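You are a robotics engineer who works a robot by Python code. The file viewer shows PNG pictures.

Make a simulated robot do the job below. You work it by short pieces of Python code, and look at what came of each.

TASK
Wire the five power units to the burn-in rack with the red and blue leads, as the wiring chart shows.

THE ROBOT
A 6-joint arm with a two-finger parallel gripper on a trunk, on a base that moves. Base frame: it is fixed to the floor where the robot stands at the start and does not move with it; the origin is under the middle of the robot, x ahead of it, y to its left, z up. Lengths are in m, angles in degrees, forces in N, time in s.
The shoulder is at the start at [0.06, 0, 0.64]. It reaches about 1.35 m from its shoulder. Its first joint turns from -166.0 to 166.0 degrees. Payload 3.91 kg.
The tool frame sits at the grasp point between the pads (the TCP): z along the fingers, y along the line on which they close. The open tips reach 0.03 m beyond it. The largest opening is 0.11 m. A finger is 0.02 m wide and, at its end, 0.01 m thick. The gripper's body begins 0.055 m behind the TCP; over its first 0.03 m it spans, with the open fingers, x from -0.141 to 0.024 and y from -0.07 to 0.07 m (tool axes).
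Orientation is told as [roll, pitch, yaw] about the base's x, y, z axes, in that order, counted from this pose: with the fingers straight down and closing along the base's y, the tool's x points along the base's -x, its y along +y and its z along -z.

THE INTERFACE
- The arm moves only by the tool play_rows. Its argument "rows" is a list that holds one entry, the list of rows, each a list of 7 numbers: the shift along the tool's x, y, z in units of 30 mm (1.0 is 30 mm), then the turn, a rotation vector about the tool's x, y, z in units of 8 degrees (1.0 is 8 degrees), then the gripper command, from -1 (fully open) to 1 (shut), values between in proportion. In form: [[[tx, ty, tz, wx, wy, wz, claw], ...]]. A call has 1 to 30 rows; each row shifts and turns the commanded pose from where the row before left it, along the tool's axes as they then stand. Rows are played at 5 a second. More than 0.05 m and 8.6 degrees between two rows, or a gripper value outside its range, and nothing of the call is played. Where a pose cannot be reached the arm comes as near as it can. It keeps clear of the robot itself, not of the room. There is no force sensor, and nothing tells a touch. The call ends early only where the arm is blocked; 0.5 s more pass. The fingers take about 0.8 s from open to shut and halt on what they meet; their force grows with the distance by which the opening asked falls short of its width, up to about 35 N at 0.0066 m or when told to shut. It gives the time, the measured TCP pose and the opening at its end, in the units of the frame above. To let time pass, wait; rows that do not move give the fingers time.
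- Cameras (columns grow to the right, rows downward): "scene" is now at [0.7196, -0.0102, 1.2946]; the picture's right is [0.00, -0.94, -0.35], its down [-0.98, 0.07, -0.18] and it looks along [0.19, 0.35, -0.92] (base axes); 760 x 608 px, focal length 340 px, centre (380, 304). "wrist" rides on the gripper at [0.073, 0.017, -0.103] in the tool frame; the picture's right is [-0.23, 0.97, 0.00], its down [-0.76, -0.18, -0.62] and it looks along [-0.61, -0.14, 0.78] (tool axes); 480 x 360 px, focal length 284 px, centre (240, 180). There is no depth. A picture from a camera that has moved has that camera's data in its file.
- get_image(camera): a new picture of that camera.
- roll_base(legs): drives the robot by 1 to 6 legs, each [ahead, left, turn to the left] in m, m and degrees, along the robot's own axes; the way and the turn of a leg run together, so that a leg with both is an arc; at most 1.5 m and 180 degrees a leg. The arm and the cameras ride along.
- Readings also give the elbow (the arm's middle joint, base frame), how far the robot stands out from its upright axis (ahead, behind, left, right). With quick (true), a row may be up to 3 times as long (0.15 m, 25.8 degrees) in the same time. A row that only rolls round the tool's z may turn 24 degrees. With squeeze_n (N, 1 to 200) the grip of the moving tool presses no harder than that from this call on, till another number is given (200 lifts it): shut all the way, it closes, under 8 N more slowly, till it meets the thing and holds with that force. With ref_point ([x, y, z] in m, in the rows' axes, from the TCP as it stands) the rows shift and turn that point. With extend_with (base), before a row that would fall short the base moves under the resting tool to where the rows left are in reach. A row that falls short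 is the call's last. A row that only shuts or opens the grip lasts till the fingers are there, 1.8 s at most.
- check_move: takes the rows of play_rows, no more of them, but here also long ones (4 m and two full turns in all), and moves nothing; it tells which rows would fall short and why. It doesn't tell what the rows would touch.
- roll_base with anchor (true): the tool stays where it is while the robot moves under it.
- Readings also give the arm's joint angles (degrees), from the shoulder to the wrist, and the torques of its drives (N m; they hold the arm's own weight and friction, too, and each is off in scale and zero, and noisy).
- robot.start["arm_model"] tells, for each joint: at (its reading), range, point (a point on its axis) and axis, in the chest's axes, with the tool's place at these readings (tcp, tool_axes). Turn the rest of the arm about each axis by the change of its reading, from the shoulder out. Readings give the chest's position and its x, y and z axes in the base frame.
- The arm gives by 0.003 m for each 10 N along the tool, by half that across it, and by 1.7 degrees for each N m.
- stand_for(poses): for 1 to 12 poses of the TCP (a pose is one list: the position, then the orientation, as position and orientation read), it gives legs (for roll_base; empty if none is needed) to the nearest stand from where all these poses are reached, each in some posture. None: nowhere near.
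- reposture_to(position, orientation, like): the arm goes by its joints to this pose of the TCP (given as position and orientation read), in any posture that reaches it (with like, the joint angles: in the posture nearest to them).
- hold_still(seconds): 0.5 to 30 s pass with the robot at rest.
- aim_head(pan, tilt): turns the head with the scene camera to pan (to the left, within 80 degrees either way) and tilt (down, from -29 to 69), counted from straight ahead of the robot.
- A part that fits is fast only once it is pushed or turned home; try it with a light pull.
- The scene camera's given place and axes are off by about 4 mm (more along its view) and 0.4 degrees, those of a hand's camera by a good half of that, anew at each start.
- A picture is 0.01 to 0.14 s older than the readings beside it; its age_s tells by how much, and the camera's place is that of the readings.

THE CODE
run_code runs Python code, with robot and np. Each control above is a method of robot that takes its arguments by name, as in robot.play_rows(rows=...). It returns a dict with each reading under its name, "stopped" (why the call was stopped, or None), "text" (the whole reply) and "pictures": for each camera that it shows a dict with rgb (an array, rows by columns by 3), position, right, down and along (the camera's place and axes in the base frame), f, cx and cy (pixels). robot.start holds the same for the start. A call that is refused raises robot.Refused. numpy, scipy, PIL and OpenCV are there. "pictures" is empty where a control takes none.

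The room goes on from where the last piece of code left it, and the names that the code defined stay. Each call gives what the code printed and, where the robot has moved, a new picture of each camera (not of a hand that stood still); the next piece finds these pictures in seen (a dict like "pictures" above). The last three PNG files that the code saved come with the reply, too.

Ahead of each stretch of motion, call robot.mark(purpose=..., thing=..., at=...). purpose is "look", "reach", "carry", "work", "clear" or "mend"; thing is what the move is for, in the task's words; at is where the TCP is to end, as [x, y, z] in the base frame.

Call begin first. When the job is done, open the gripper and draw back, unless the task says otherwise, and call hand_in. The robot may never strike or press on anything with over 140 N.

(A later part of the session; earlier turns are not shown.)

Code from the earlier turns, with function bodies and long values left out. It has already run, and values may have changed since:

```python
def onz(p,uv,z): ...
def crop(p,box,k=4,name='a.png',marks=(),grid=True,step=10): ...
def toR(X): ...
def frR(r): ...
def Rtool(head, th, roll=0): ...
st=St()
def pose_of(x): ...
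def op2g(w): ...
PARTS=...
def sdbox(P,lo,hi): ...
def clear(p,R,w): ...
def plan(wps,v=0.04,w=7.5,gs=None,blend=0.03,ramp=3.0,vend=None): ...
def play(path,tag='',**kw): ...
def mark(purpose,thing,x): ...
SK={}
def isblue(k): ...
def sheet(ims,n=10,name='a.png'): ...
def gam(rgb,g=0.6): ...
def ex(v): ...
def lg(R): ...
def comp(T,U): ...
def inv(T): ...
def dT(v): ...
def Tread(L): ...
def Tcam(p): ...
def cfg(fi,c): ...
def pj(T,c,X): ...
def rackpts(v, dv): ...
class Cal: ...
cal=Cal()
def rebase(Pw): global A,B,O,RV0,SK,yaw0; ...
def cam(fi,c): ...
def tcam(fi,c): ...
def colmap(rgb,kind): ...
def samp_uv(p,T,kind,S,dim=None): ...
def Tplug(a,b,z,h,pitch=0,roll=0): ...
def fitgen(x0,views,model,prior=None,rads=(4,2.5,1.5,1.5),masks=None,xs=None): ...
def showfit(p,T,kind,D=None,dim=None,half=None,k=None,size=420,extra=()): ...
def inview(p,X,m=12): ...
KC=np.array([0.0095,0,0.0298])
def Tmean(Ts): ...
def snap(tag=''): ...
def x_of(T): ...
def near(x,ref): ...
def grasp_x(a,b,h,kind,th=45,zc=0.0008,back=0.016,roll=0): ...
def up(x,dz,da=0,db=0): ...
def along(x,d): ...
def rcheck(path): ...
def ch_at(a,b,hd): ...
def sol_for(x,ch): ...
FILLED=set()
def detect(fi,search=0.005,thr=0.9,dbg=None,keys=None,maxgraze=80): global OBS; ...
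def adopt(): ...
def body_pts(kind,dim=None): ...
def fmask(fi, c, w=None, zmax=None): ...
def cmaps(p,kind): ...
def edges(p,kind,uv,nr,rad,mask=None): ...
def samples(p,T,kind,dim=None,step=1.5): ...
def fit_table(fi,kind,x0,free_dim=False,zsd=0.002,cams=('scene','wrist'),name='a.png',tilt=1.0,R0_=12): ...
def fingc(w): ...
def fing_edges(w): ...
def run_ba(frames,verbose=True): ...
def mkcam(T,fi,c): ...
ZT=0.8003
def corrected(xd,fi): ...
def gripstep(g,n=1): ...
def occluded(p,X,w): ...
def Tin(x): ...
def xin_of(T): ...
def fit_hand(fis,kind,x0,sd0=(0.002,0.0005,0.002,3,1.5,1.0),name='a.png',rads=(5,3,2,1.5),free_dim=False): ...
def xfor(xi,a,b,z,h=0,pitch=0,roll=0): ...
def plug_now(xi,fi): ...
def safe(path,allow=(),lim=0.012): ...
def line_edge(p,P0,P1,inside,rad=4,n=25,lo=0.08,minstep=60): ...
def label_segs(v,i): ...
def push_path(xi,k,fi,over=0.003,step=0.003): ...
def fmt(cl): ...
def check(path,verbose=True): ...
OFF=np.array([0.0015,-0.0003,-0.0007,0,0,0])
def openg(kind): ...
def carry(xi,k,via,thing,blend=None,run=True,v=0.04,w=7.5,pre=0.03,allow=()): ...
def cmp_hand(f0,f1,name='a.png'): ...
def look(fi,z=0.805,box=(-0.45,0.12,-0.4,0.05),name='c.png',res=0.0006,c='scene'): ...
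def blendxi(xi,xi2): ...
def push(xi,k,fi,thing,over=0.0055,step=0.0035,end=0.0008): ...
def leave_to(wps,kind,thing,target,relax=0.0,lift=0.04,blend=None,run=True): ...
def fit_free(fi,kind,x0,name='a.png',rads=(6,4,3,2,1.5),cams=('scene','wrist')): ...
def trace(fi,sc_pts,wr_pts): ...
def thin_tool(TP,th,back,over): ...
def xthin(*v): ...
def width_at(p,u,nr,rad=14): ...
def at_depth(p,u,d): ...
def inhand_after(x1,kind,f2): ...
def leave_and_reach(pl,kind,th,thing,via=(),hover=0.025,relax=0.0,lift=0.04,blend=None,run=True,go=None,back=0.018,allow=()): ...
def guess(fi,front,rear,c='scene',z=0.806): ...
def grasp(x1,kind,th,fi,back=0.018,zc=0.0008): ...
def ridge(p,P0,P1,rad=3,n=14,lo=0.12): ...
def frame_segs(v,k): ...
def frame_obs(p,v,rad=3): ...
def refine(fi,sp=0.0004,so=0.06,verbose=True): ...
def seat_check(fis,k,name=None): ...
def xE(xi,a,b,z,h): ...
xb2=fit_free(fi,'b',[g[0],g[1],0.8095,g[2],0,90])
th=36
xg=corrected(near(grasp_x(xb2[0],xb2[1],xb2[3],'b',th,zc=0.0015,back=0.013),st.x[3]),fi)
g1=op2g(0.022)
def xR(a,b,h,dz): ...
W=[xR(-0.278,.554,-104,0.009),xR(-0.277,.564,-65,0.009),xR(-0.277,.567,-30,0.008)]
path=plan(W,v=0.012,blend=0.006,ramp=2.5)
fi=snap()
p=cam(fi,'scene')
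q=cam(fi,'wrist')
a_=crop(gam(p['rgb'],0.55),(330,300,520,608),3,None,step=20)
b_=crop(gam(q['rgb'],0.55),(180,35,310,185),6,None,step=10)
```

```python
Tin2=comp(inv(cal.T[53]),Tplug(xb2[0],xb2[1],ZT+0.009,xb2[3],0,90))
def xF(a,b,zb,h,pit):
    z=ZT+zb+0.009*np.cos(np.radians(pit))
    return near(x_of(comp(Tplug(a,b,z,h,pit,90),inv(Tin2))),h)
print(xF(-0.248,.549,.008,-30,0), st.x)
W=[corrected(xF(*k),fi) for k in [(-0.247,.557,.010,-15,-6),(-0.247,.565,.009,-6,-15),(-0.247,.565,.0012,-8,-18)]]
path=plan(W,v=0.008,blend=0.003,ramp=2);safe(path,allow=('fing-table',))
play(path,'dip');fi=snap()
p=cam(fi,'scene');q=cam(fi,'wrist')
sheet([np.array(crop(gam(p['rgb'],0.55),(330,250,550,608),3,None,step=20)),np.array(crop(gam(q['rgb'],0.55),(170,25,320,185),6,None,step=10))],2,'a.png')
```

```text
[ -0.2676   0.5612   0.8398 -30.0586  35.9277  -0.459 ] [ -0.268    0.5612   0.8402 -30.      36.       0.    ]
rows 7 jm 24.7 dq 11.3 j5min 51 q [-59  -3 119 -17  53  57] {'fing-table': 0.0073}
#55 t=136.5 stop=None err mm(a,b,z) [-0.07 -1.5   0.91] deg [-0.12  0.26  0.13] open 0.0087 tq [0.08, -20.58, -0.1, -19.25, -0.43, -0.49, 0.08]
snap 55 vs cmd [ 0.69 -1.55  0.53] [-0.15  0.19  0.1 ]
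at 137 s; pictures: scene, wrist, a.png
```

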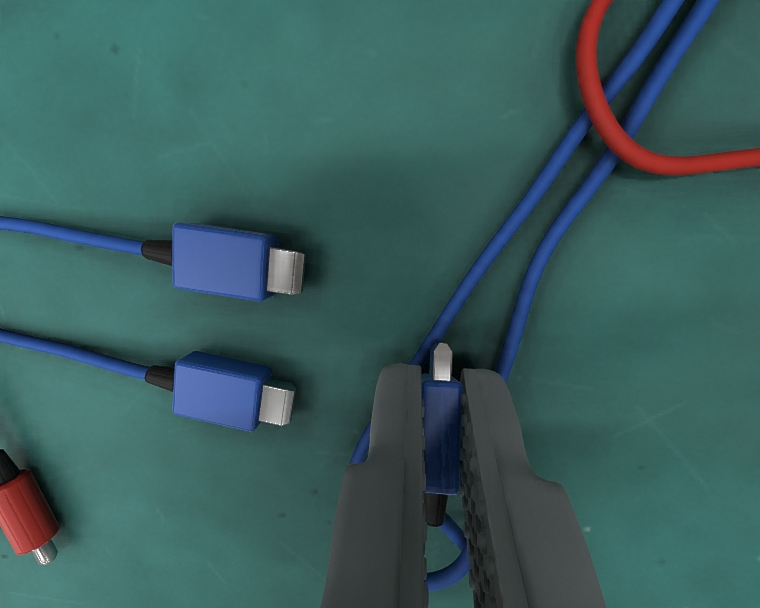

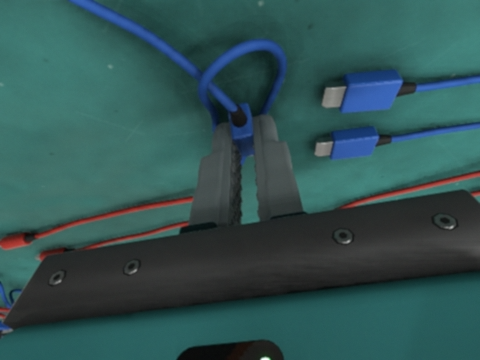

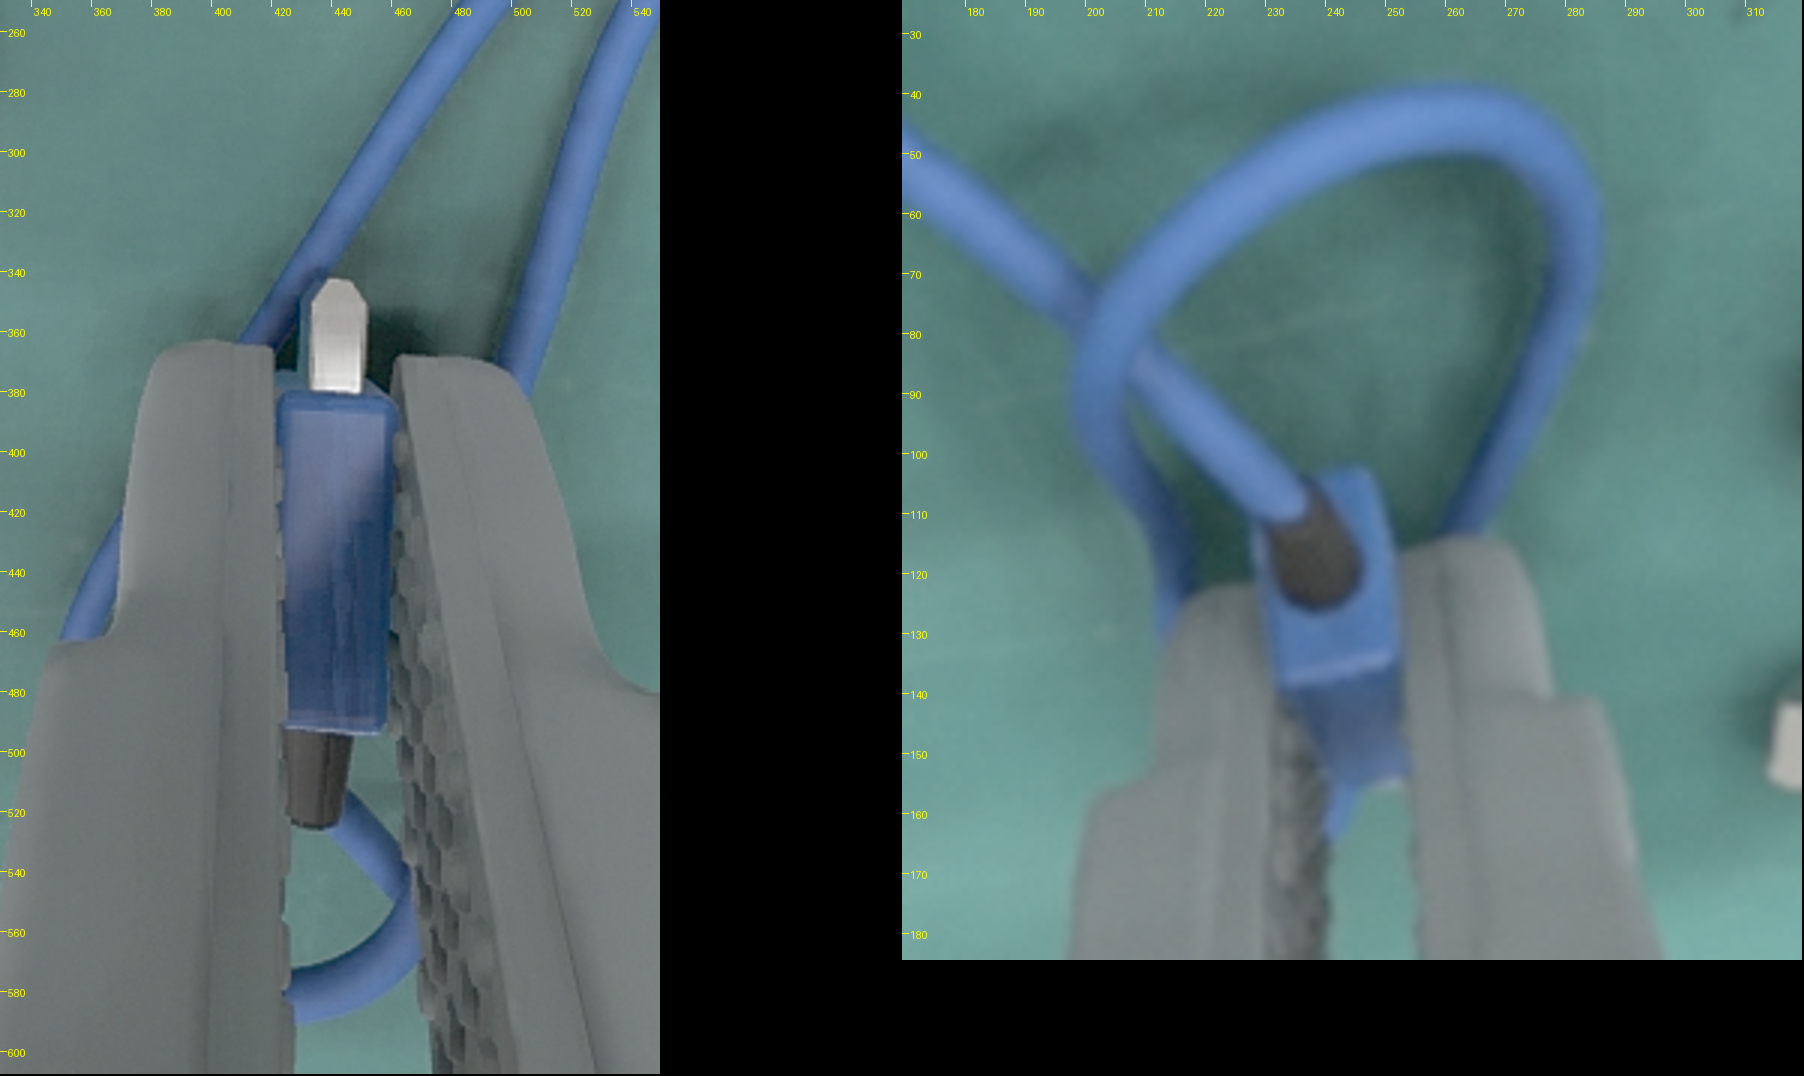

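```python
W=[corrected(xF(*k),fi) for k in [(-0.248,.544,.0010,-24,-16),(-0.248,.552,.0006,-26,-3)]]
path=plan(W,v=0.009,blend=0.002,ramp=2);safe(path,allow=('fing-table',))
play(path,'widen');fi=snap()
```

```text
rows 6 jm 24.9 dq 9.9 j5min 53 q [-65  -3 122 -39  56  93] {'fing-table': 0.0021}
#56 t=138.2 stop=None err mm(a,b,z) [-0.01 -0.52 -0.04] deg [-0.06  0.29  0.03] open 0.0087 tq [-0.84, -19.88, -0.05, -18.35, -0.35, -0.44, 0.07]
snap 56 vs cmd [ 0.75 -0.76  0.54] [-0.03  0.24  0.01]
at 138 s; pictures: scene, wrist
```

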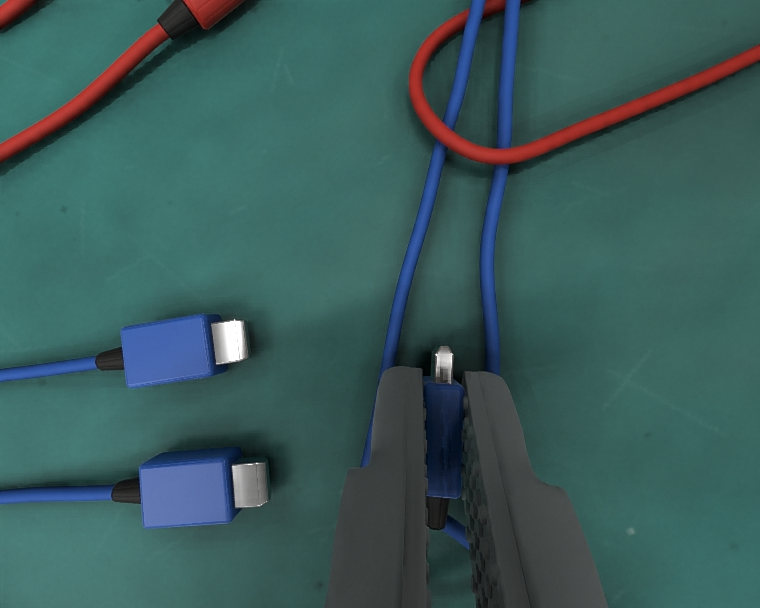

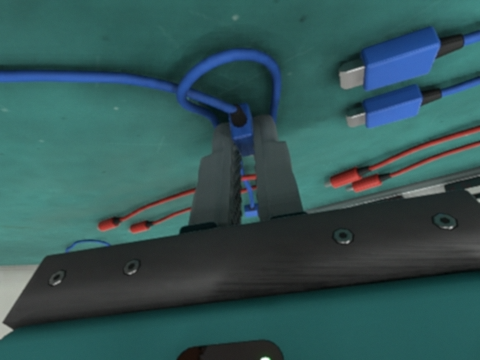

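```python
def xK(a,b,z,h,th,roll=0): return np.r_[toR(frR([a,b,z])-Rtool(h,th,roll)@KC),h,th,roll]
g1=op2g(0.018)
x0=st.x.copy();g0=st.g;st.g=g1
w1=up(along(st.x,-0.012),0.018)
path=plan([w1,xK(-0.296,.585,ZT+0.032,12,30)-OFF],blend=0.012,v=0.02,ramp=2,gs=[g1]*2);st.g=g0
safe(path,allow=('fing-table',))
play(np.array([np.r_[x0,g1]]),'open')
mark('mend','blue lead: lift its loop off the other blue lead',xK(-0.296,.585,ZT+0.001,12,30))
play(path,'pre');fi=snap()
look(fi,box=(-0.64,-0.44,-0.36,-0.16),res=0.0003,name='c.png',z=0.803)
```

```text
rows 9 jm 21.7 dq 8.7 j5min 42 q [-64 -10 125 -24  42  48] {'fing-table': 0.0062}
#57 t=138.7 stop=None err mm(a,b,z) [ 2.27 -0.66 -0.64] deg [-0.22  0.15  0.17] open 0.0183 tq [-0.74, -19.0, -0.29, -17.88, -0.35, -0.36, 0.1]
#58 t=140.9 stop=None err mm(a,b,z) [ 1.05 -1.82 -0.76] deg [-0.21  0.16 -0.03] open 0.0179 tq [-0.04, -15.01, -0.27, -20.11, -0.42, -0.63, 0.04]
snap 58 vs cmd [ 1.32 -1.19 -0.22] [-0.25  0.1  -0.12]
at 141 s; pictures: scene, wrist, c.png
```

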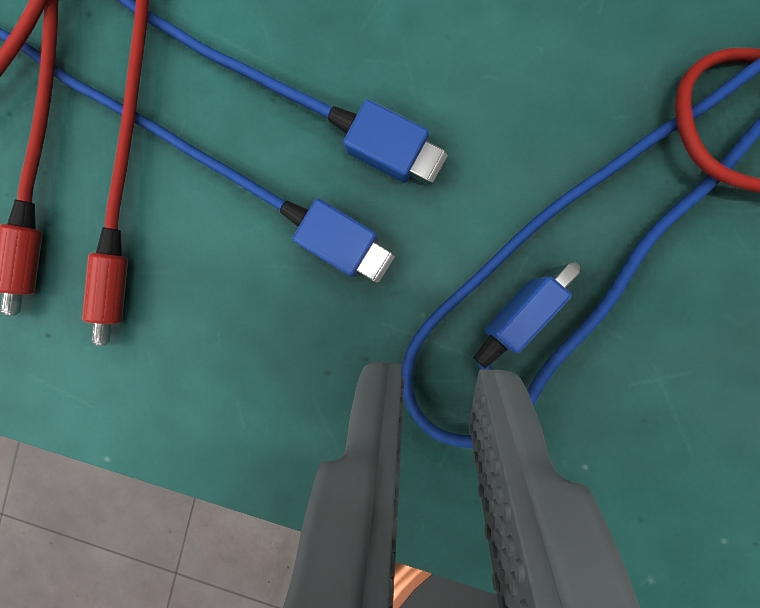

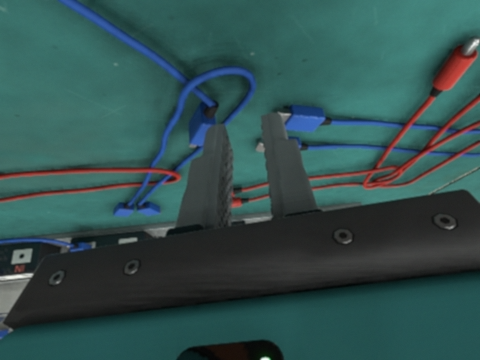

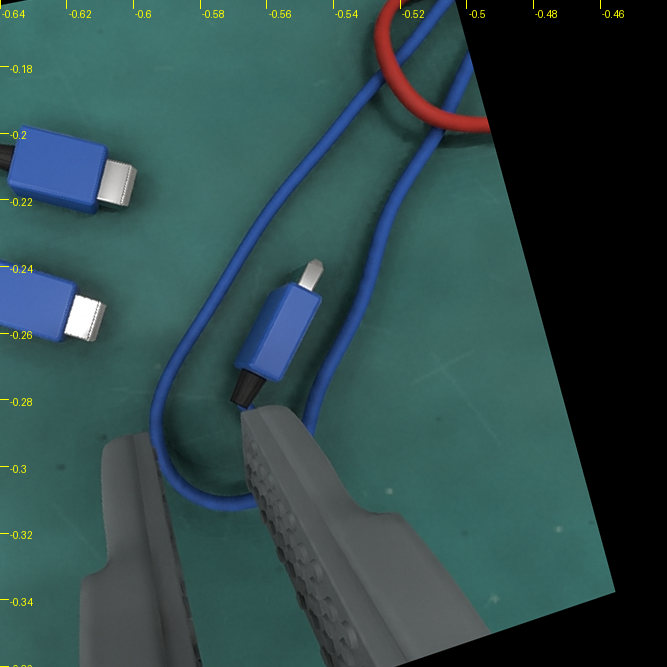

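```python
P=trace(fi,[(440,312),(415,345),(408,380),(418,415),(445,438)],[(195,80),(205,76),(220,71),(237,71),(249,76),(252,85),(248,97),(237,109),(225,122)])
```

```text
(440, 312) [-0.267  0.587  0.802] 0.1
(415, 345) [-0.283  0.592  0.792] 0.0
(408, 380) [-0.294  0.592  0.806] 0.0
(418, 415) [-0.3    0.587  0.823] 0.1
(445, 438) [-0.301  0.579  0.832] 0.0
at 141 s; pictures: none, as the robot has not moved
```

```python
p=cam(fi,'scene');q=cam(fi,'wrist')
for z in (0.802,0.805,0.808,0.811):
    print(z,'scene',[np.round(toR(onz(p,u,z))[:2],4) for u in [(408,380),(418,415),(463,441)]],'wrist',[np.round(toR(onz(q,u,z))[:2],4) for u in [(253,86),(248,75),(230,70.5)]])
crop(gam(q['rgb'],0.7),(170,55,280,155),8,'b.png',step=10)
```

```text
0.802 scene [array([-0.2947,  0.5916]), array([-0.3063,  0.5847]), array([-0.311 ,  0.5664])] wrist [array([-0.2845,  0.5943]), array([-0.294 ,  0.5909]), array([-0.2986,  0.5807])]
0.805 scene [array([-0.294 ,  0.5918]), array([-0.3054,  0.5851]), array([-0.3099,  0.5672])] wrist [array([-0.288 ,  0.5937]), array([-0.2973,  0.5904]), array([-0.3018,  0.5805])]
0.808 scene [array([-0.2934,  0.592 ]), array([-0.3044,  0.5854]), array([-0.3089,  0.568 ])] wrist [array([-0.2916,  0.5931]), array([-0.3006,  0.59  ]), array([-0.305 ,  0.5803])]
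0.811 scene [array([-0.2927,  0.5922]), array([-0.3035,  0.5858]), array([-0.3078,  0.5688])] wrist [array([-0.2951,  0.5926]), array([-0.3039,  0.5895]), array([-0.3082,  0.5801])]
at 141 s; pictures: b.png
```

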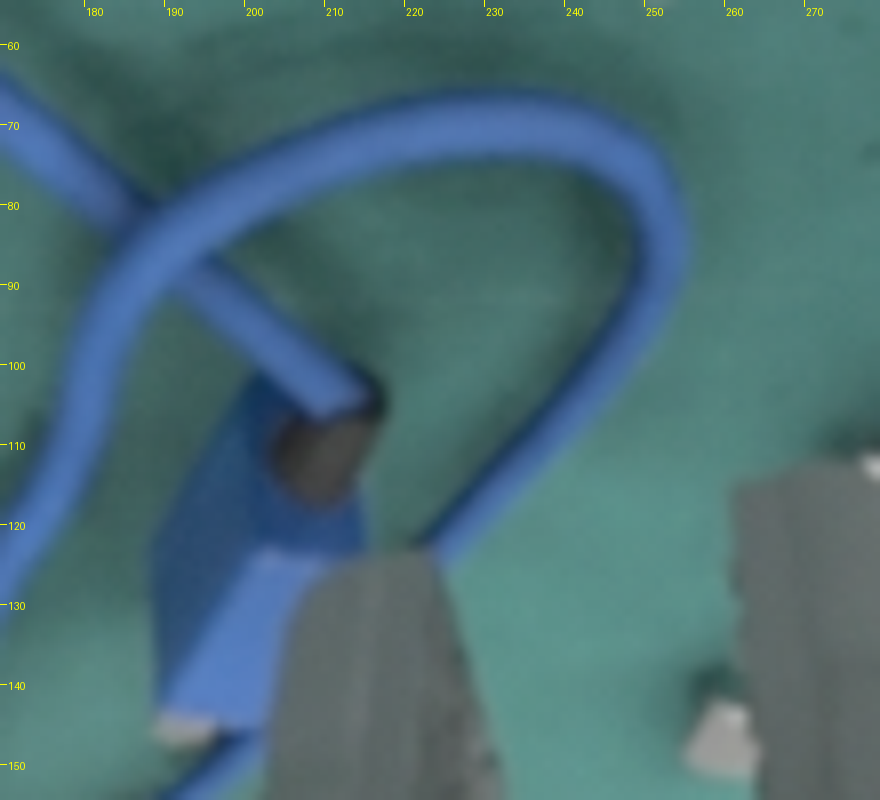

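```python
xg=corrected(xK(-0.298,.592,ZT+0.0012,8,26),fi)
g1=op2g(0.014);gc=op2g(0.0)
path=plan([up(xg,0.016),xg],v=0.013,ramp=1.5,blend=0.006,gs=[g1,g1]);path=np.vstack([path,np.r_[xg,g1],np.r_[xg,gc]])
safe(path,allow=('fing-table',))
r=play(path,'pinch');fi=snap()
```

```text
rows 7 jm 21.7 dq 1.4 j5min 42 q [-64  -7 125 -23  43  52] {'fing-table': 0.001}
#59 t=142.7 stop=None err mm(a,b,z) [ 1.91 -1.11  0.54] deg [-0.16  0.11  0.09] open 0.0019 tq [-0.05, -17.88, -0.44, -19.79, -0.39, -0.43, 0.06]
snap 59 vs cmd [ 1.76 -0.72 -0.34] [-0.21  0.04  0.13]
at 143 s; pictures: scene, wrist
```

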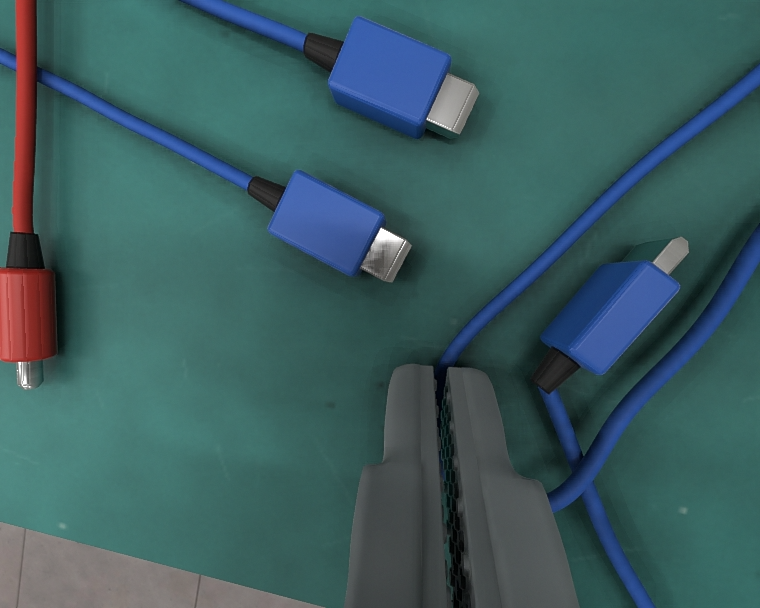

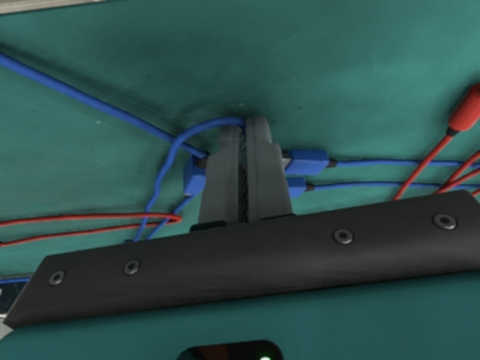

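```python
W=[xK(-0.287,.588,ZT+0.052,8,26),xK(-0.285,.545,ZT+0.07,16,26),xK(-0.30,.48,ZT+0.055,30,26),xK(-0.313,.462,ZT+0.004,36,26)]
path=plan(W,v=0.025,blend=0.025,ramp=3);safe(path,allow=('fing-table',))
mark('mend','blue lead: lift its loop off the other blue lead',W[-1])
play(path,'overplug');fi=snap()
```

```text
rows 12 jm 13.2 dq 10.8 j5min 38 q [-45 -18 134   7  38 -14] {'fing-table': 0.0036}
#60 t=145.5 stop=None err mm(a,b,z) [ 1.66 -0.46  0.75] deg [ 0.2   0.02 -0.15] open 0.0019 tq [-0.14, -5.44, -0.22, -17.97, -0.08, -0.41, 0.09]
snap 60 vs cmd [ 2.21 -0.62  0.79] [ 0.24 -0.02 -0.19]
at 145 s; pictures: scene, wrist
```

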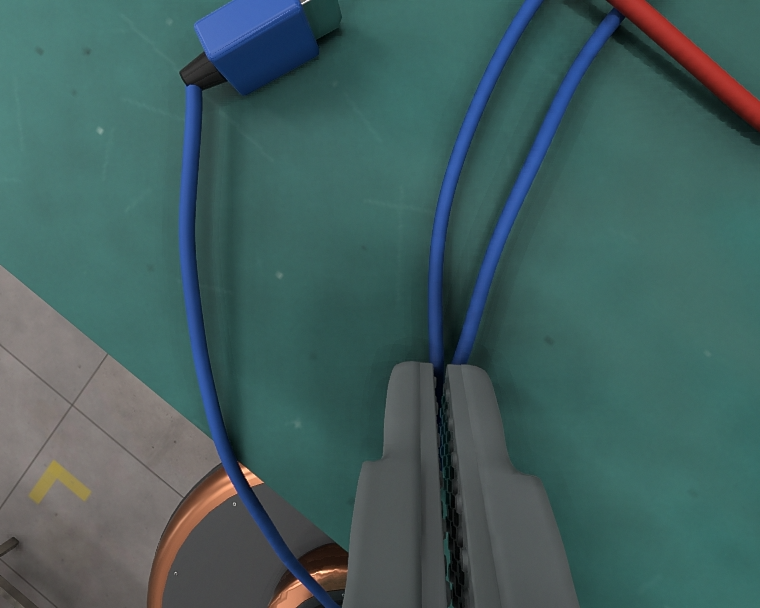

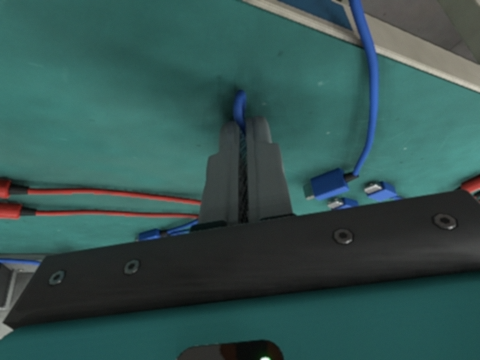

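```python
g1=op2g(0.02);g2=op2g(0.026)
x0=st.x.copy();g0=st.g;st.g=g1
w1=up(st.x,0.035,0.005)
path=plan([w1,np.array([-0.15,0.445,0.905,30,42,0])],blend=0.025,gs=[g1,g2]);st.g=g0
safe(path,allow=('fing-table',))
mark('clear','let go of the blue lead',w1)
play(np.array([np.r_[x0,g1]]),'open')
mark('reach','blue lead for unit 4',[-0.09,0.465,0.83])
play(path,'way');fi=snap()
look(fi,box=(-0.62,-0.28,-0.30,0.02),res=0.0004,name='c.png')
print({k:(np.round(v.min(0),3),np.round(v.max(0),3),len(v)) for k,v in PARTS.items()})
```

```text
rows 8 jm 13.8 dq 3.8 j5min 27 q [-35  -9 122  20  27 -28] {'fing-table': 0.0101}
#61 t=146.0 stop=None err mm(a,b,z) [ 1.79 -0.4  -0.95] deg [ 0.15  0.11 -0.15] open 0.0202 tq [-0.26, -6.53, -0.14, -20.51, 0.07, -0.66, 0.05]
#62 t=148.3 stop=None err mm(a,b,z) [ 1.37 -0.5  -0.2 ] deg [-0.04  0.21  0.23] open 0.026 tq [-0.5, -16.96, -0.41, -20.48, 0.13, -0.99, 0.06]
snap 62 vs cmd [ 1.21 -1.01 -0.39] [0.07 0.21 0.2 ]
{'body': (array([-0.026, -0.07 , -0.1  ]), array([ 0.026,  0.07 , -0.055]), 343), 'cam': (array([ 0.055, -0.01 , -0.135]), array([ 0.098,  0.045, -0.092]), 27), 'wrist': (array([-0.068, -0.068, -0.273]), array([ 0.068,  0.068, -0.1  ]), 143), 'head': (array([-0.132, -0.036, -0.146]), array([-0.045,  0.045, -0.025]), 125)}
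at 148 s; pictures: scene, wrist, c.png
```

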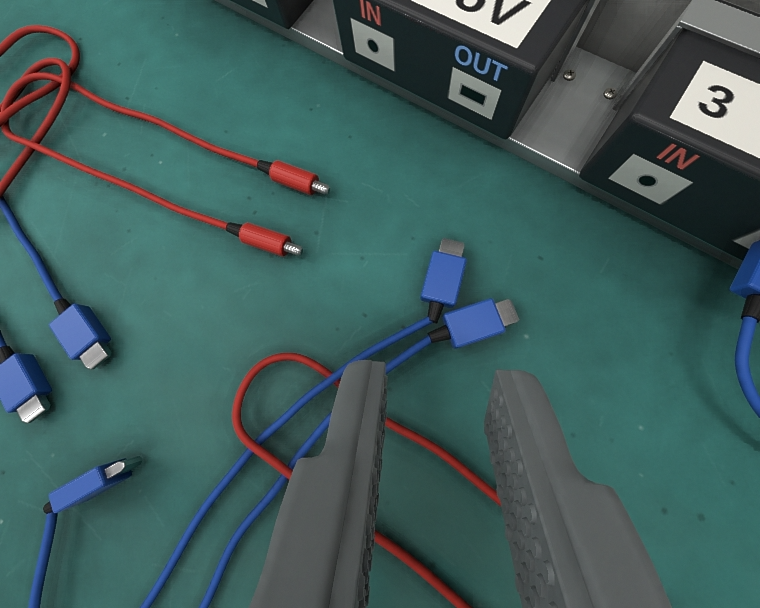

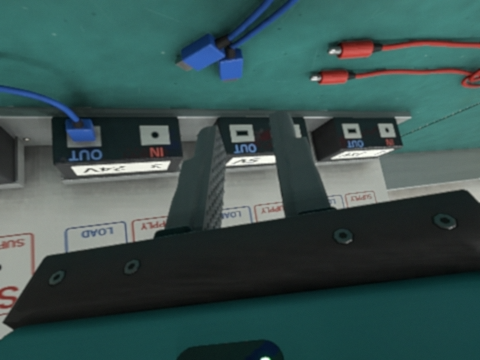

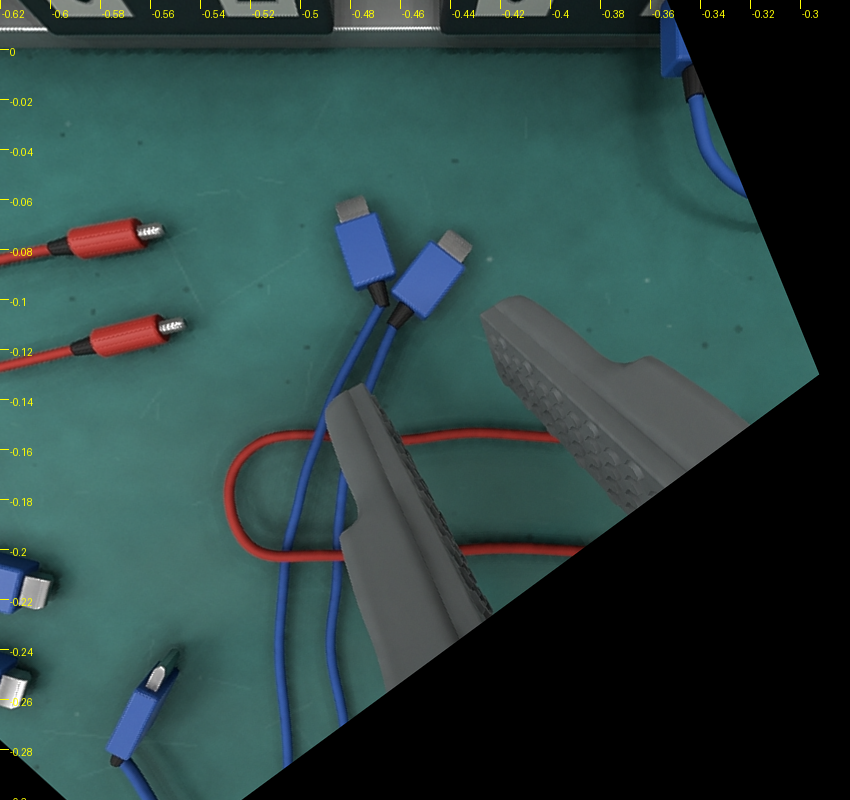

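```python
refine(fi)
g2_=guess(fi,(448,254),(440,302),z=0.81);g1_=guess(fi,(498,314),(450,330),z=0.81);print(g2_,g1_)
m2=fit_table(fi,'b',g2_,name='a.png',R0_=6);m1=fit_table(fi,'b',g1_,name='b.png',R0_=6)
def poly(a,b,h,x0,x1,y0,y1):
    c,s=np.cos(np.radians(h)),np.sin(np.radians(h));return np.array([[a+x*c-y*s,b+x*s+y*c] for x,y in[(x0,y0),(x1,y0),(x1,y1),(x0,y1)]])
# neighbour's corners in the plug's frame
c,s=np.cos(np.radians(m2[3])),np.sin(np.radians(m2[3]))
for P in (poly(m1[0],m1[1],m1[3],-0.026,0,-0.009,0.009),poly(m1[0],m1[1],m1[3],0,0.009,-0.006,0.006)):
    d=P-m2[:2];print(np.round(np.c_[d@[c,s],d@[-s,c]]*1e3,1))
```

```text
refine ['s3IN', 's2OUT', 's2IN', 'w3IN', 'w2OUT', 'w1OUT', 'w1IN'] labels 4 frames 0 shift [-0.16  0.02  0.02] sd [0.14 0.16 0.19] px 0.15 0.12 vs cmd [ 1.06 -0.99 -0.37]
(np.float64(-0.06972869696845704), np.float64(0.4783454776996099), np.float64(22.82136370974399)) (np.float64(-0.08301086389273431), np.float64(0.44184039187377744), np.float64(-37.994451397172774))
plug a,b,z [-0.0688  0.478   0.8057] h,pitch,roll [18.2  5.1  0.9] dim  sd [0.08 0.08 0.18] [0.22 1.04 0.87] e 0.10 [101, 43]
plug a,b,z [-0.0826  0.4415  0.8055] h,pitch,roll [-38.3   0.1   0.6] dim  sd [0.06 0.05 0.12] [0.23 0.53 0.62] e 0.10 [100, 57]
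[[-46.4 -13.6]
 [-32.  -35.3]
 [-17.  -25.4]
 [-31.4  -3.7]]
[[-29.5 -33.7]
 [-24.6 -41.2]
 [-14.6 -34.6]
 [-19.5 -27. ]]
at 148 s; pictures: a.png, b.png
```

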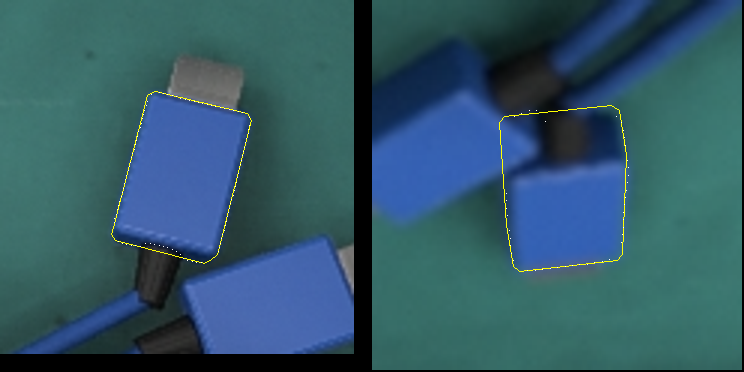

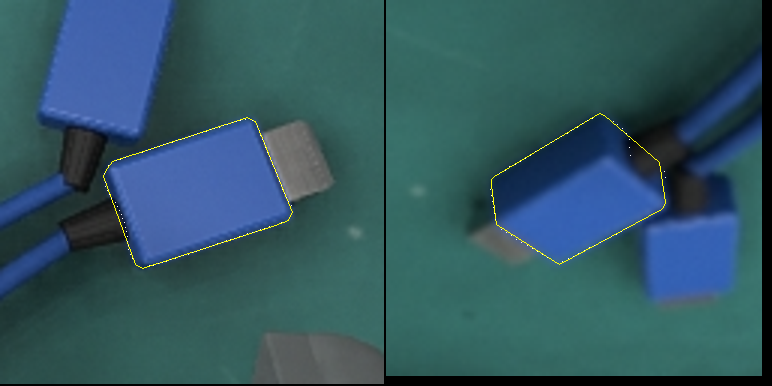

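```python
th=40;x1=m2.copy();x1[2]=ZT+0.005
G=lambda back: corrected(near(grasp_x(x1[0],x1[1],x1[3],'b',th,zc=0.0009,back=back),st.x[3]),fi)
g1=op2g(0.0245)
pa=plan([up(G(0.008),0.03),G(0.009)],v=0.022,ramp=2.5,blend=0.012,gs=[g1,g1])
xg=G(0.018)
path=np.vstack([pa,np.r_[G(0.014),g1],np.r_[xg,g1],np.r_[xg,g1],np.r_[xg,1.0]]);safe(path,allow=('fing-table',))
mark('reach','blue lead for unit 4',xg)
r=play(path,'grasp');f2=snap()
def inhand(f2,x1,kind):
    xi0=xin_of(comp(inv(cal.T[f2]),Tplug(x1[0],x1[1],x1[2],x1[3])));xi0[3]=x_of(cal.T[f2])[4];xi0[1]=0;xi0[4:]=0
    xi=fit_hand(f2,kind,xi0,sd0=(0.002,0.0005,0.002,0.05,1.0,0.2),name='b.png');print('expected',np.round(xi0[:3]*1e3,1));return xi
xi=inhand(f2,x1,'b')
```

```text
rows 12 jm 25.0 dq 9.1 j5min 19 q [-39   0 122  -6  19   8] {'fing-table': 0.0008}
#63 t=151.2 stop=None err mm(a,b,z) [ 0.24 -1.75 -0.8 ] deg [ 0.04 -0.03 -0.31] open 0.0168 tq [-0.46, -22.7, -0.38, -18.59, -0.15, -0.58, 0.03]
snap 63 vs cmd [ 0.37 -2.15 -0.67] [ 0.11 -0.07 -0.2 ]
in hand mm [-7.17 -0.07 38.32] tilt,yaw,roll [40.3 -0.9 -0.1] sd [0.04 0.04 0.06] [0.05 0.14 0.2 ] e 0.21 [153, 33] 
expected [-7.7  0.  38.7]
at 151 s; pictures: scene, wrist, b.png
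```

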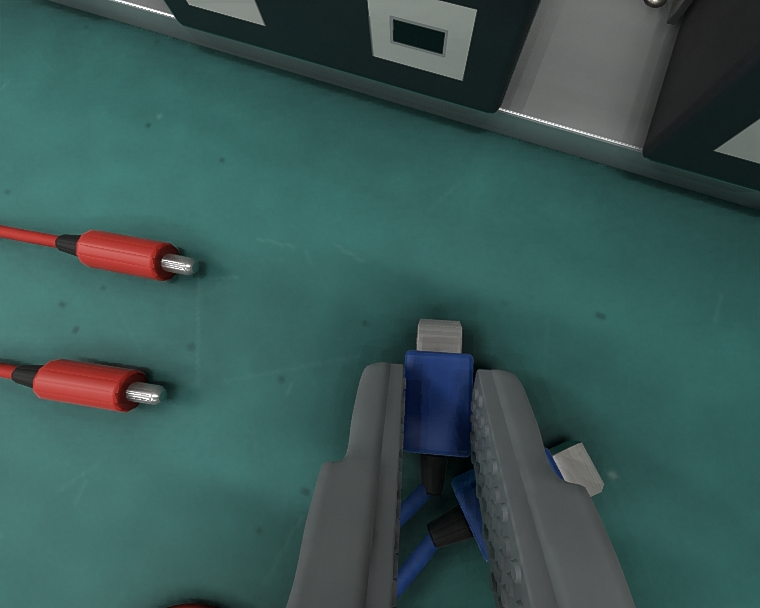

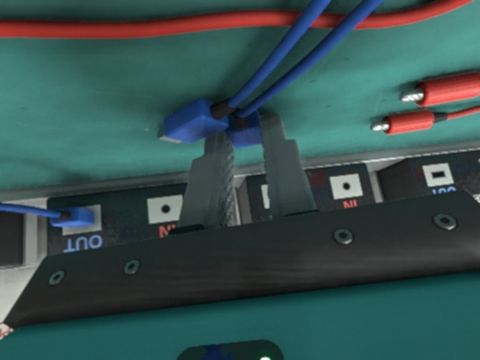

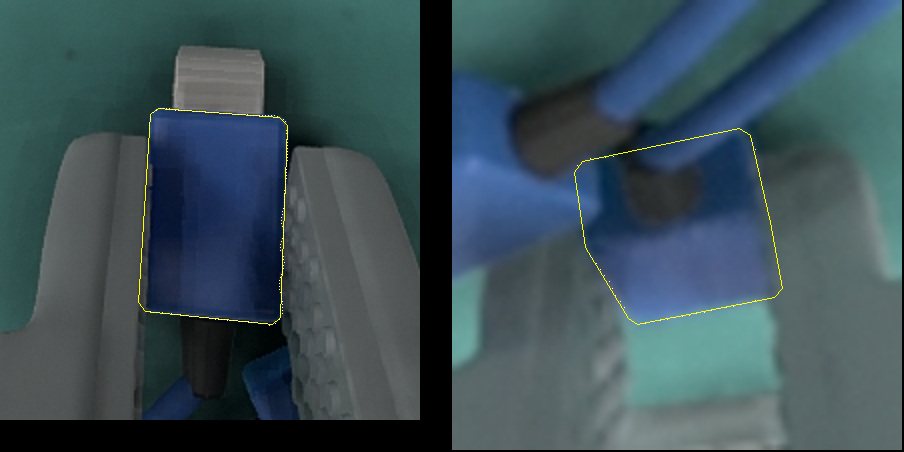

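```python
thing='blue lead: plug for the 9V load'
via=[(-0.062,.482,.835,15),(-0.035,.498,.915,4)]
path=carry(xi,'9V',via,thing,run=False);rcheck(path)
fi=carry(xi,'9V',via,thing)
xi2=fit_hand(fi,'b',xi,sd0=(0.002,0.0005,0.002,0.05,1.0,0.2))
```

```text
rows 10 jm 26.0 dq 9.0 j5min 19 q [-42   9  97 -23  38  36] {'head-rack': 0.0237, 'head-foot': 0.0247, 'fing-table': 0.0058, 'fing-rack': 0.0177}
every row is in reach
rows 10 jm 26.0 dq 9.0 j5min 19 q [-42   9  97 -23  38  36] {'head-rack': 0.0237, 'head-foot': 0.0247, 'fing-table': 0.0058, 'fing-rack': 0.0177}
#64 t=154.0 stop=None err mm(a,b,z) [ 1.92 -0.76 -1.72] deg [-0.05 -0.05 -0.04] open 0.0168 tq [0.31, -36.1, -0.31, -21.62, -0.43, -0.84, 0.07]
snap 64 vs cmd [ 1.42 -0.69 -1.85] [-0.04 -0.04 -0.03]
refine ['w12V', 'wS3', 'wS2'] labels 6 frames 11 shift [-0.22  0.38 -0.44] sd [0.1  0.08 0.08] px 0.21 0.11 vs cmd [ 1.21 -0.31 -2.29]
plug vs socket [-13.72  -0.04  -1.51] [-0.   0.2 -0. ] j1dir 1.0
in hand mm [-7.41  0.15 37.95] tilt,yaw,roll [40.2 -0.1 -0. ] sd [0.04 0.05 0.05] [0.05 0.14 0.19] e 0.30 [151, 46]
at 154 s; pictures: scene, wrist, a.png
```

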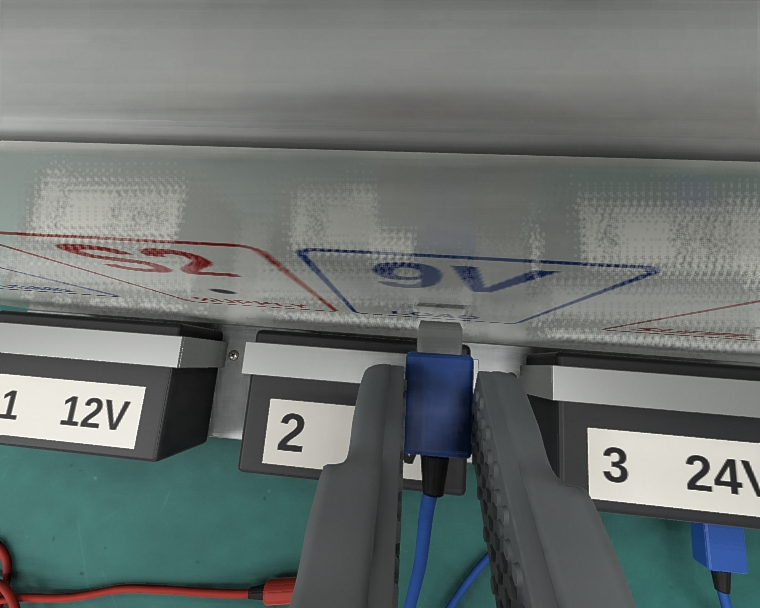

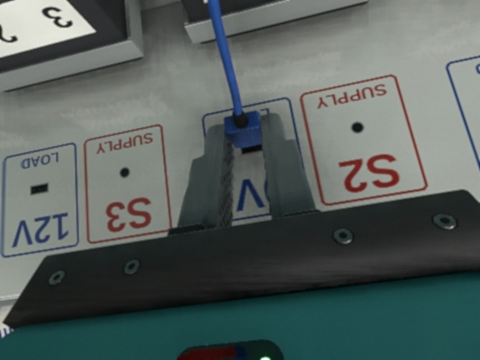

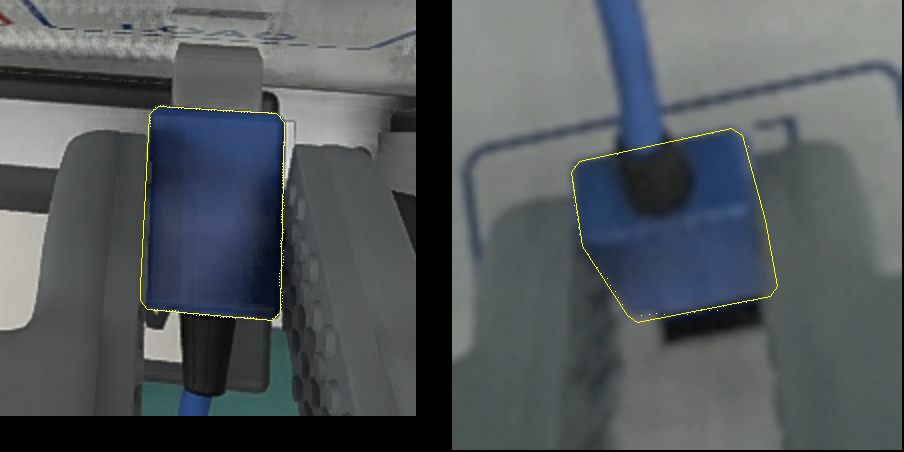

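```python
xb=blendxi(xi,xi2)
f=push(xb,'9V',fi,thing,end=0.0003);cmp_hand(fi,f)
```

```text
rows 10 jm 50.4 dq 0.8 j5min 39 q [-41  10  95 -23  39  36] {'head-rack': 0.0214, 'head-chart': 0.0173, 'head-foot': 0.0185, 'fing-rack': -0.0013}
#65 t=156.2 stop=None err mm(a,b,z) [ 1.11  0.29 -1.87] deg [0.06 0.39 0.15] open 0.0168 tq [2.48, -37.94, -0.15, -23.62, -1.1, -1.35, 0.05]
snap 65 vs cmd [ 0.93 -0.86 -1.47] [0.13 0.3  0.18]
refine ['w12V', 'wS3', 'wS2'] labels 6 frames 11 shift [ 0.1   0.24 -0.06] sd [0.11 0.08 0.06] px 0.26 0.1 vs cmd [ 1.03 -0.63 -1.53]
seat [-0.11 -0.15  0.64] [ 0.2 -0.2  0.1]
at 156 s; pictures: scene, wrist, a.png
```

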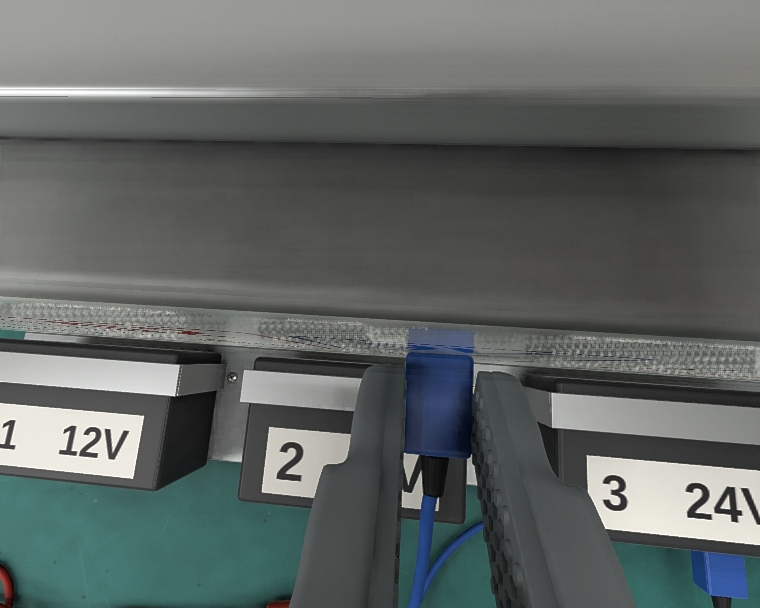

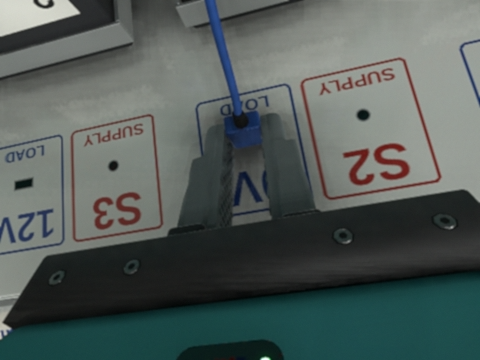

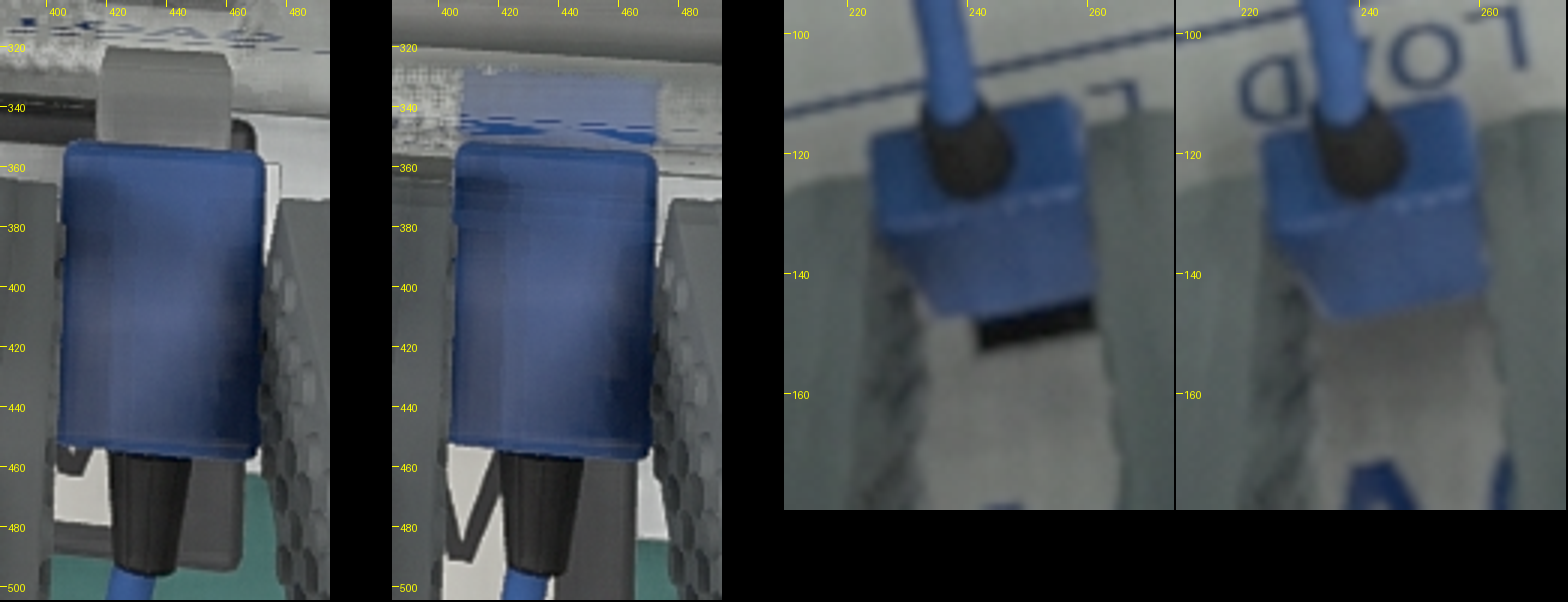

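```python
HB={k:(v.min(0),v.max(0)) for k,v in PARTS.items() if k in('body','head','cam')}
def plugclear(path,skip=()):
    out={}
    for k in FILLED:
        if k in skip: continue
        P=np.array([frR(SK[k]+[-d,y,z]) for d in(0.0,0.013,0.026) for y in(-0.009,0.009) for z in(-0.005,0.005)]+[frR(SK[k]+[-0.036,0,0])])
        for x in np.atleast_2d(path):
            p,R=pose_of(x);Q=(P-p)@R
            for n,(lo,hi) in HB.items():
                d=sdbox(Q,lo,hi).min()
                if d<out.get(k+'-'+n,0.03): out[k+'-'+n]=round(float(d),4)
    return out
for th in(40,43,45,48,52):
    xi_=xin_of(comp(inv(pose_of(grasp_x(0,0.3,0,'b',th,back=0.018))),Tplug(0,0.3,ZT+0.005,0)))
    x=xfor(xi_,0.0,SK['4OUT'][1],SK['4OUT'][2]);xg_=grasp_x(-0.087,.435,-50,'b',th,back=0.018)
    print(th,plugclear(x),fmt(clear(*pose_of(x),0.018)),'| grasp',fmt(clear(*pose_of(xg_),0.033)))
fi=leave_to([np.array([-0.135,0.47,0.93,-28,44,0])],'b','blue lead for unit 4: its other plug',[-0.105,0.455,0.83],lift=0.025)
look(fi,box=(-0.62,-0.2,-0.30,0.02),res=0.0004,name='c.png')
```

```text
40 {'19V-head': 0.0114} {'fing-table': 0.025, 'fing-units': 0.0029} | grasp {'fing-table': 0.0003}
43 {'19V-head': 0.0172} {'fing-table': 0.025, 'fing-units': 0.0036} | grasp {'fing-table': 0.0003}
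45 {'19V-head': 0.0212} {'fing-table': 0.025, 'fing-units': 0.0041} | grasp {'cam-table': 0.0243, 'fing-table': 0.0003}
48 {'19V-head': 0.0272} {'fing-table': 0.0249, 'fing-units': 0.0048} | grasp {'cam-table': 0.0165, 'fing-table': 0.0003}
52 {} {'fing-table': 0.0249, 'fing-units': 0.0058} | grasp {'cam-table': 0.006, 'fing-table': 0.0003}
rows 8 jm 33.6 dq 12.2 j5min 39 q [-51  -2 113 -48  55  85] {'fing-rack': 0.0077}
#66 t=157.0 stop=None err mm(a,b,z) [ 2.56 -1.05 -1.67] deg [0.13 0.29 0.22] open 0.0297 tq [-0.56, -37.16, -0.54, -21.07, -0.46, -0.92, 0.07]
#67 t=159.1 stop=None err mm(a,b,z) [ 0.87 -0.65  0.2 ] deg [ 0.13 -0.07  0.3 ] open 0.0324 tq [0.15, -22.75, -0.26, -20.51, -0.96, -0.09, 0.1]
snap 67 vs cmd [ 0.7  -1.43  0.08] [ 0.14 -0.06  0.22]
at 159 s; pictures: scene, wrist, c.png
```

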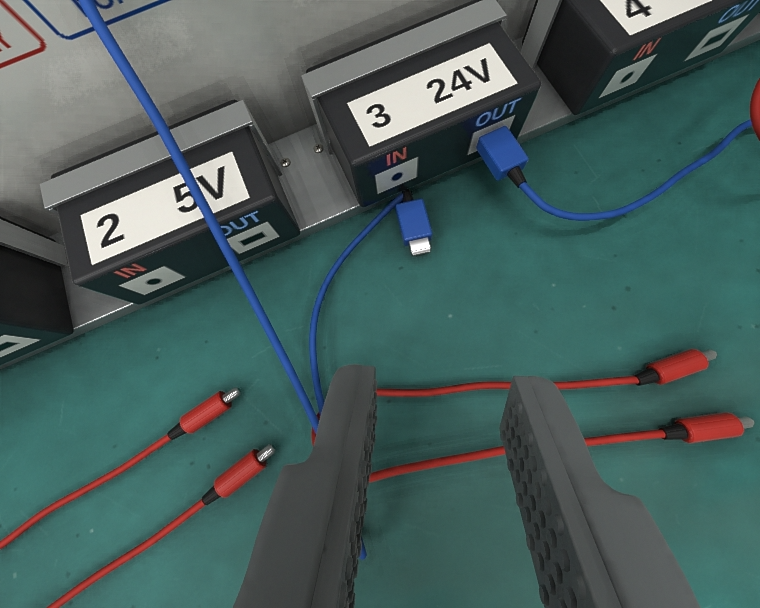

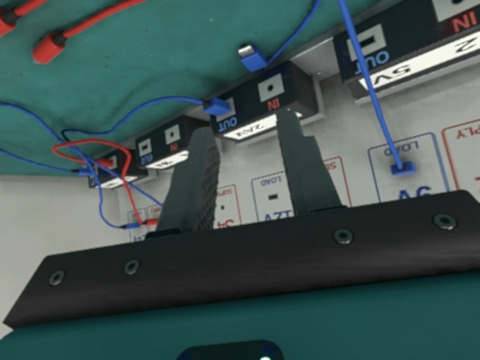

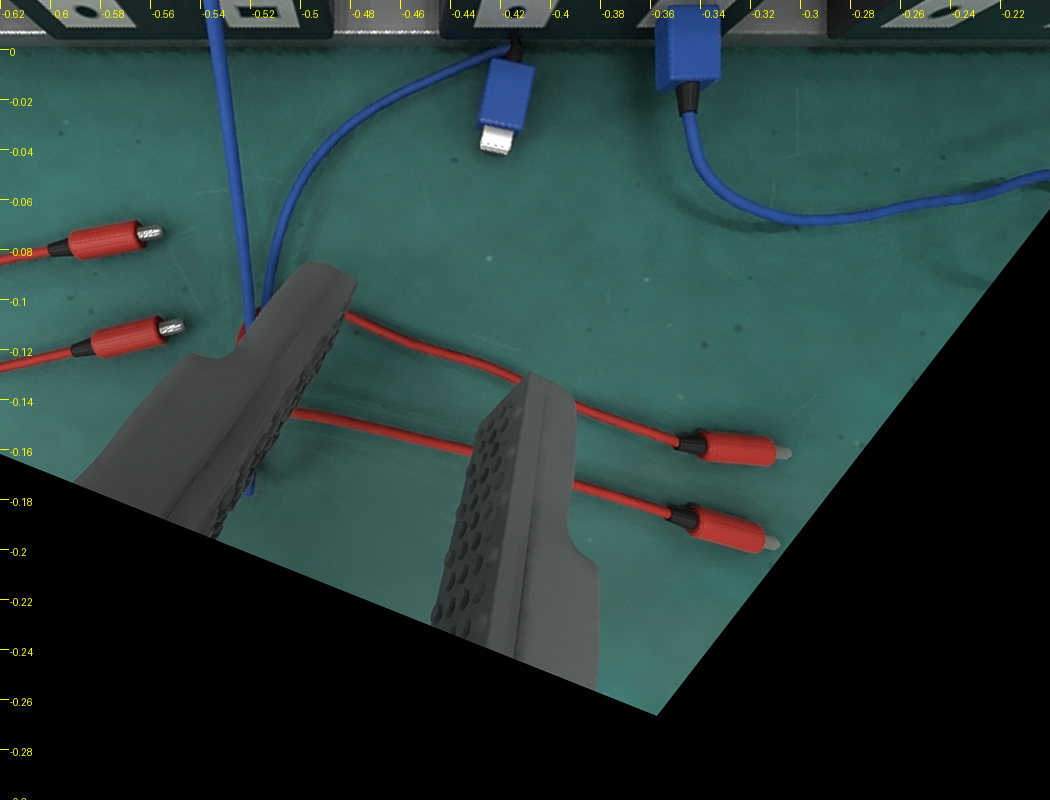

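```python
refine(fi)
g=guess(fi,(417,233),(411,200),z=0.81);print(g)
m1=fit_table(fi,'b',g,name='a.png',R0_=6)
crop(gam(cam(fi,'scene')['rgb'],0.6),(280,150,460,300),6,'b.png',step=20)
```

```text
refine ['s4OUT', 's4IN', 's3IN', 's2OUT', 's2IN', 'wS4', 'w4OUT', 'w4IN', 'w12V', 'w3IN'] labels 8 frames 0 shift [ 0.27 -0.04  0.18] sd [0.12 0.14 0.17] px 0.2 0.24 vs cmd [ 0.97 -1.47  0.27]
(np.float64(-0.029007690798296407), np.float64(0.4202321396074422), np.float64(164.1245925603033))
plug a,b,z [-0.029   0.4201  0.8056] h,pitch,roll [168.2  -0.5   3.1] dim  sd [0.14 0.13 0.4 ] [0.45 1.15 1.07] e 0.12 [64, 26]
at 159 s; pictures: a.png, b.png
```

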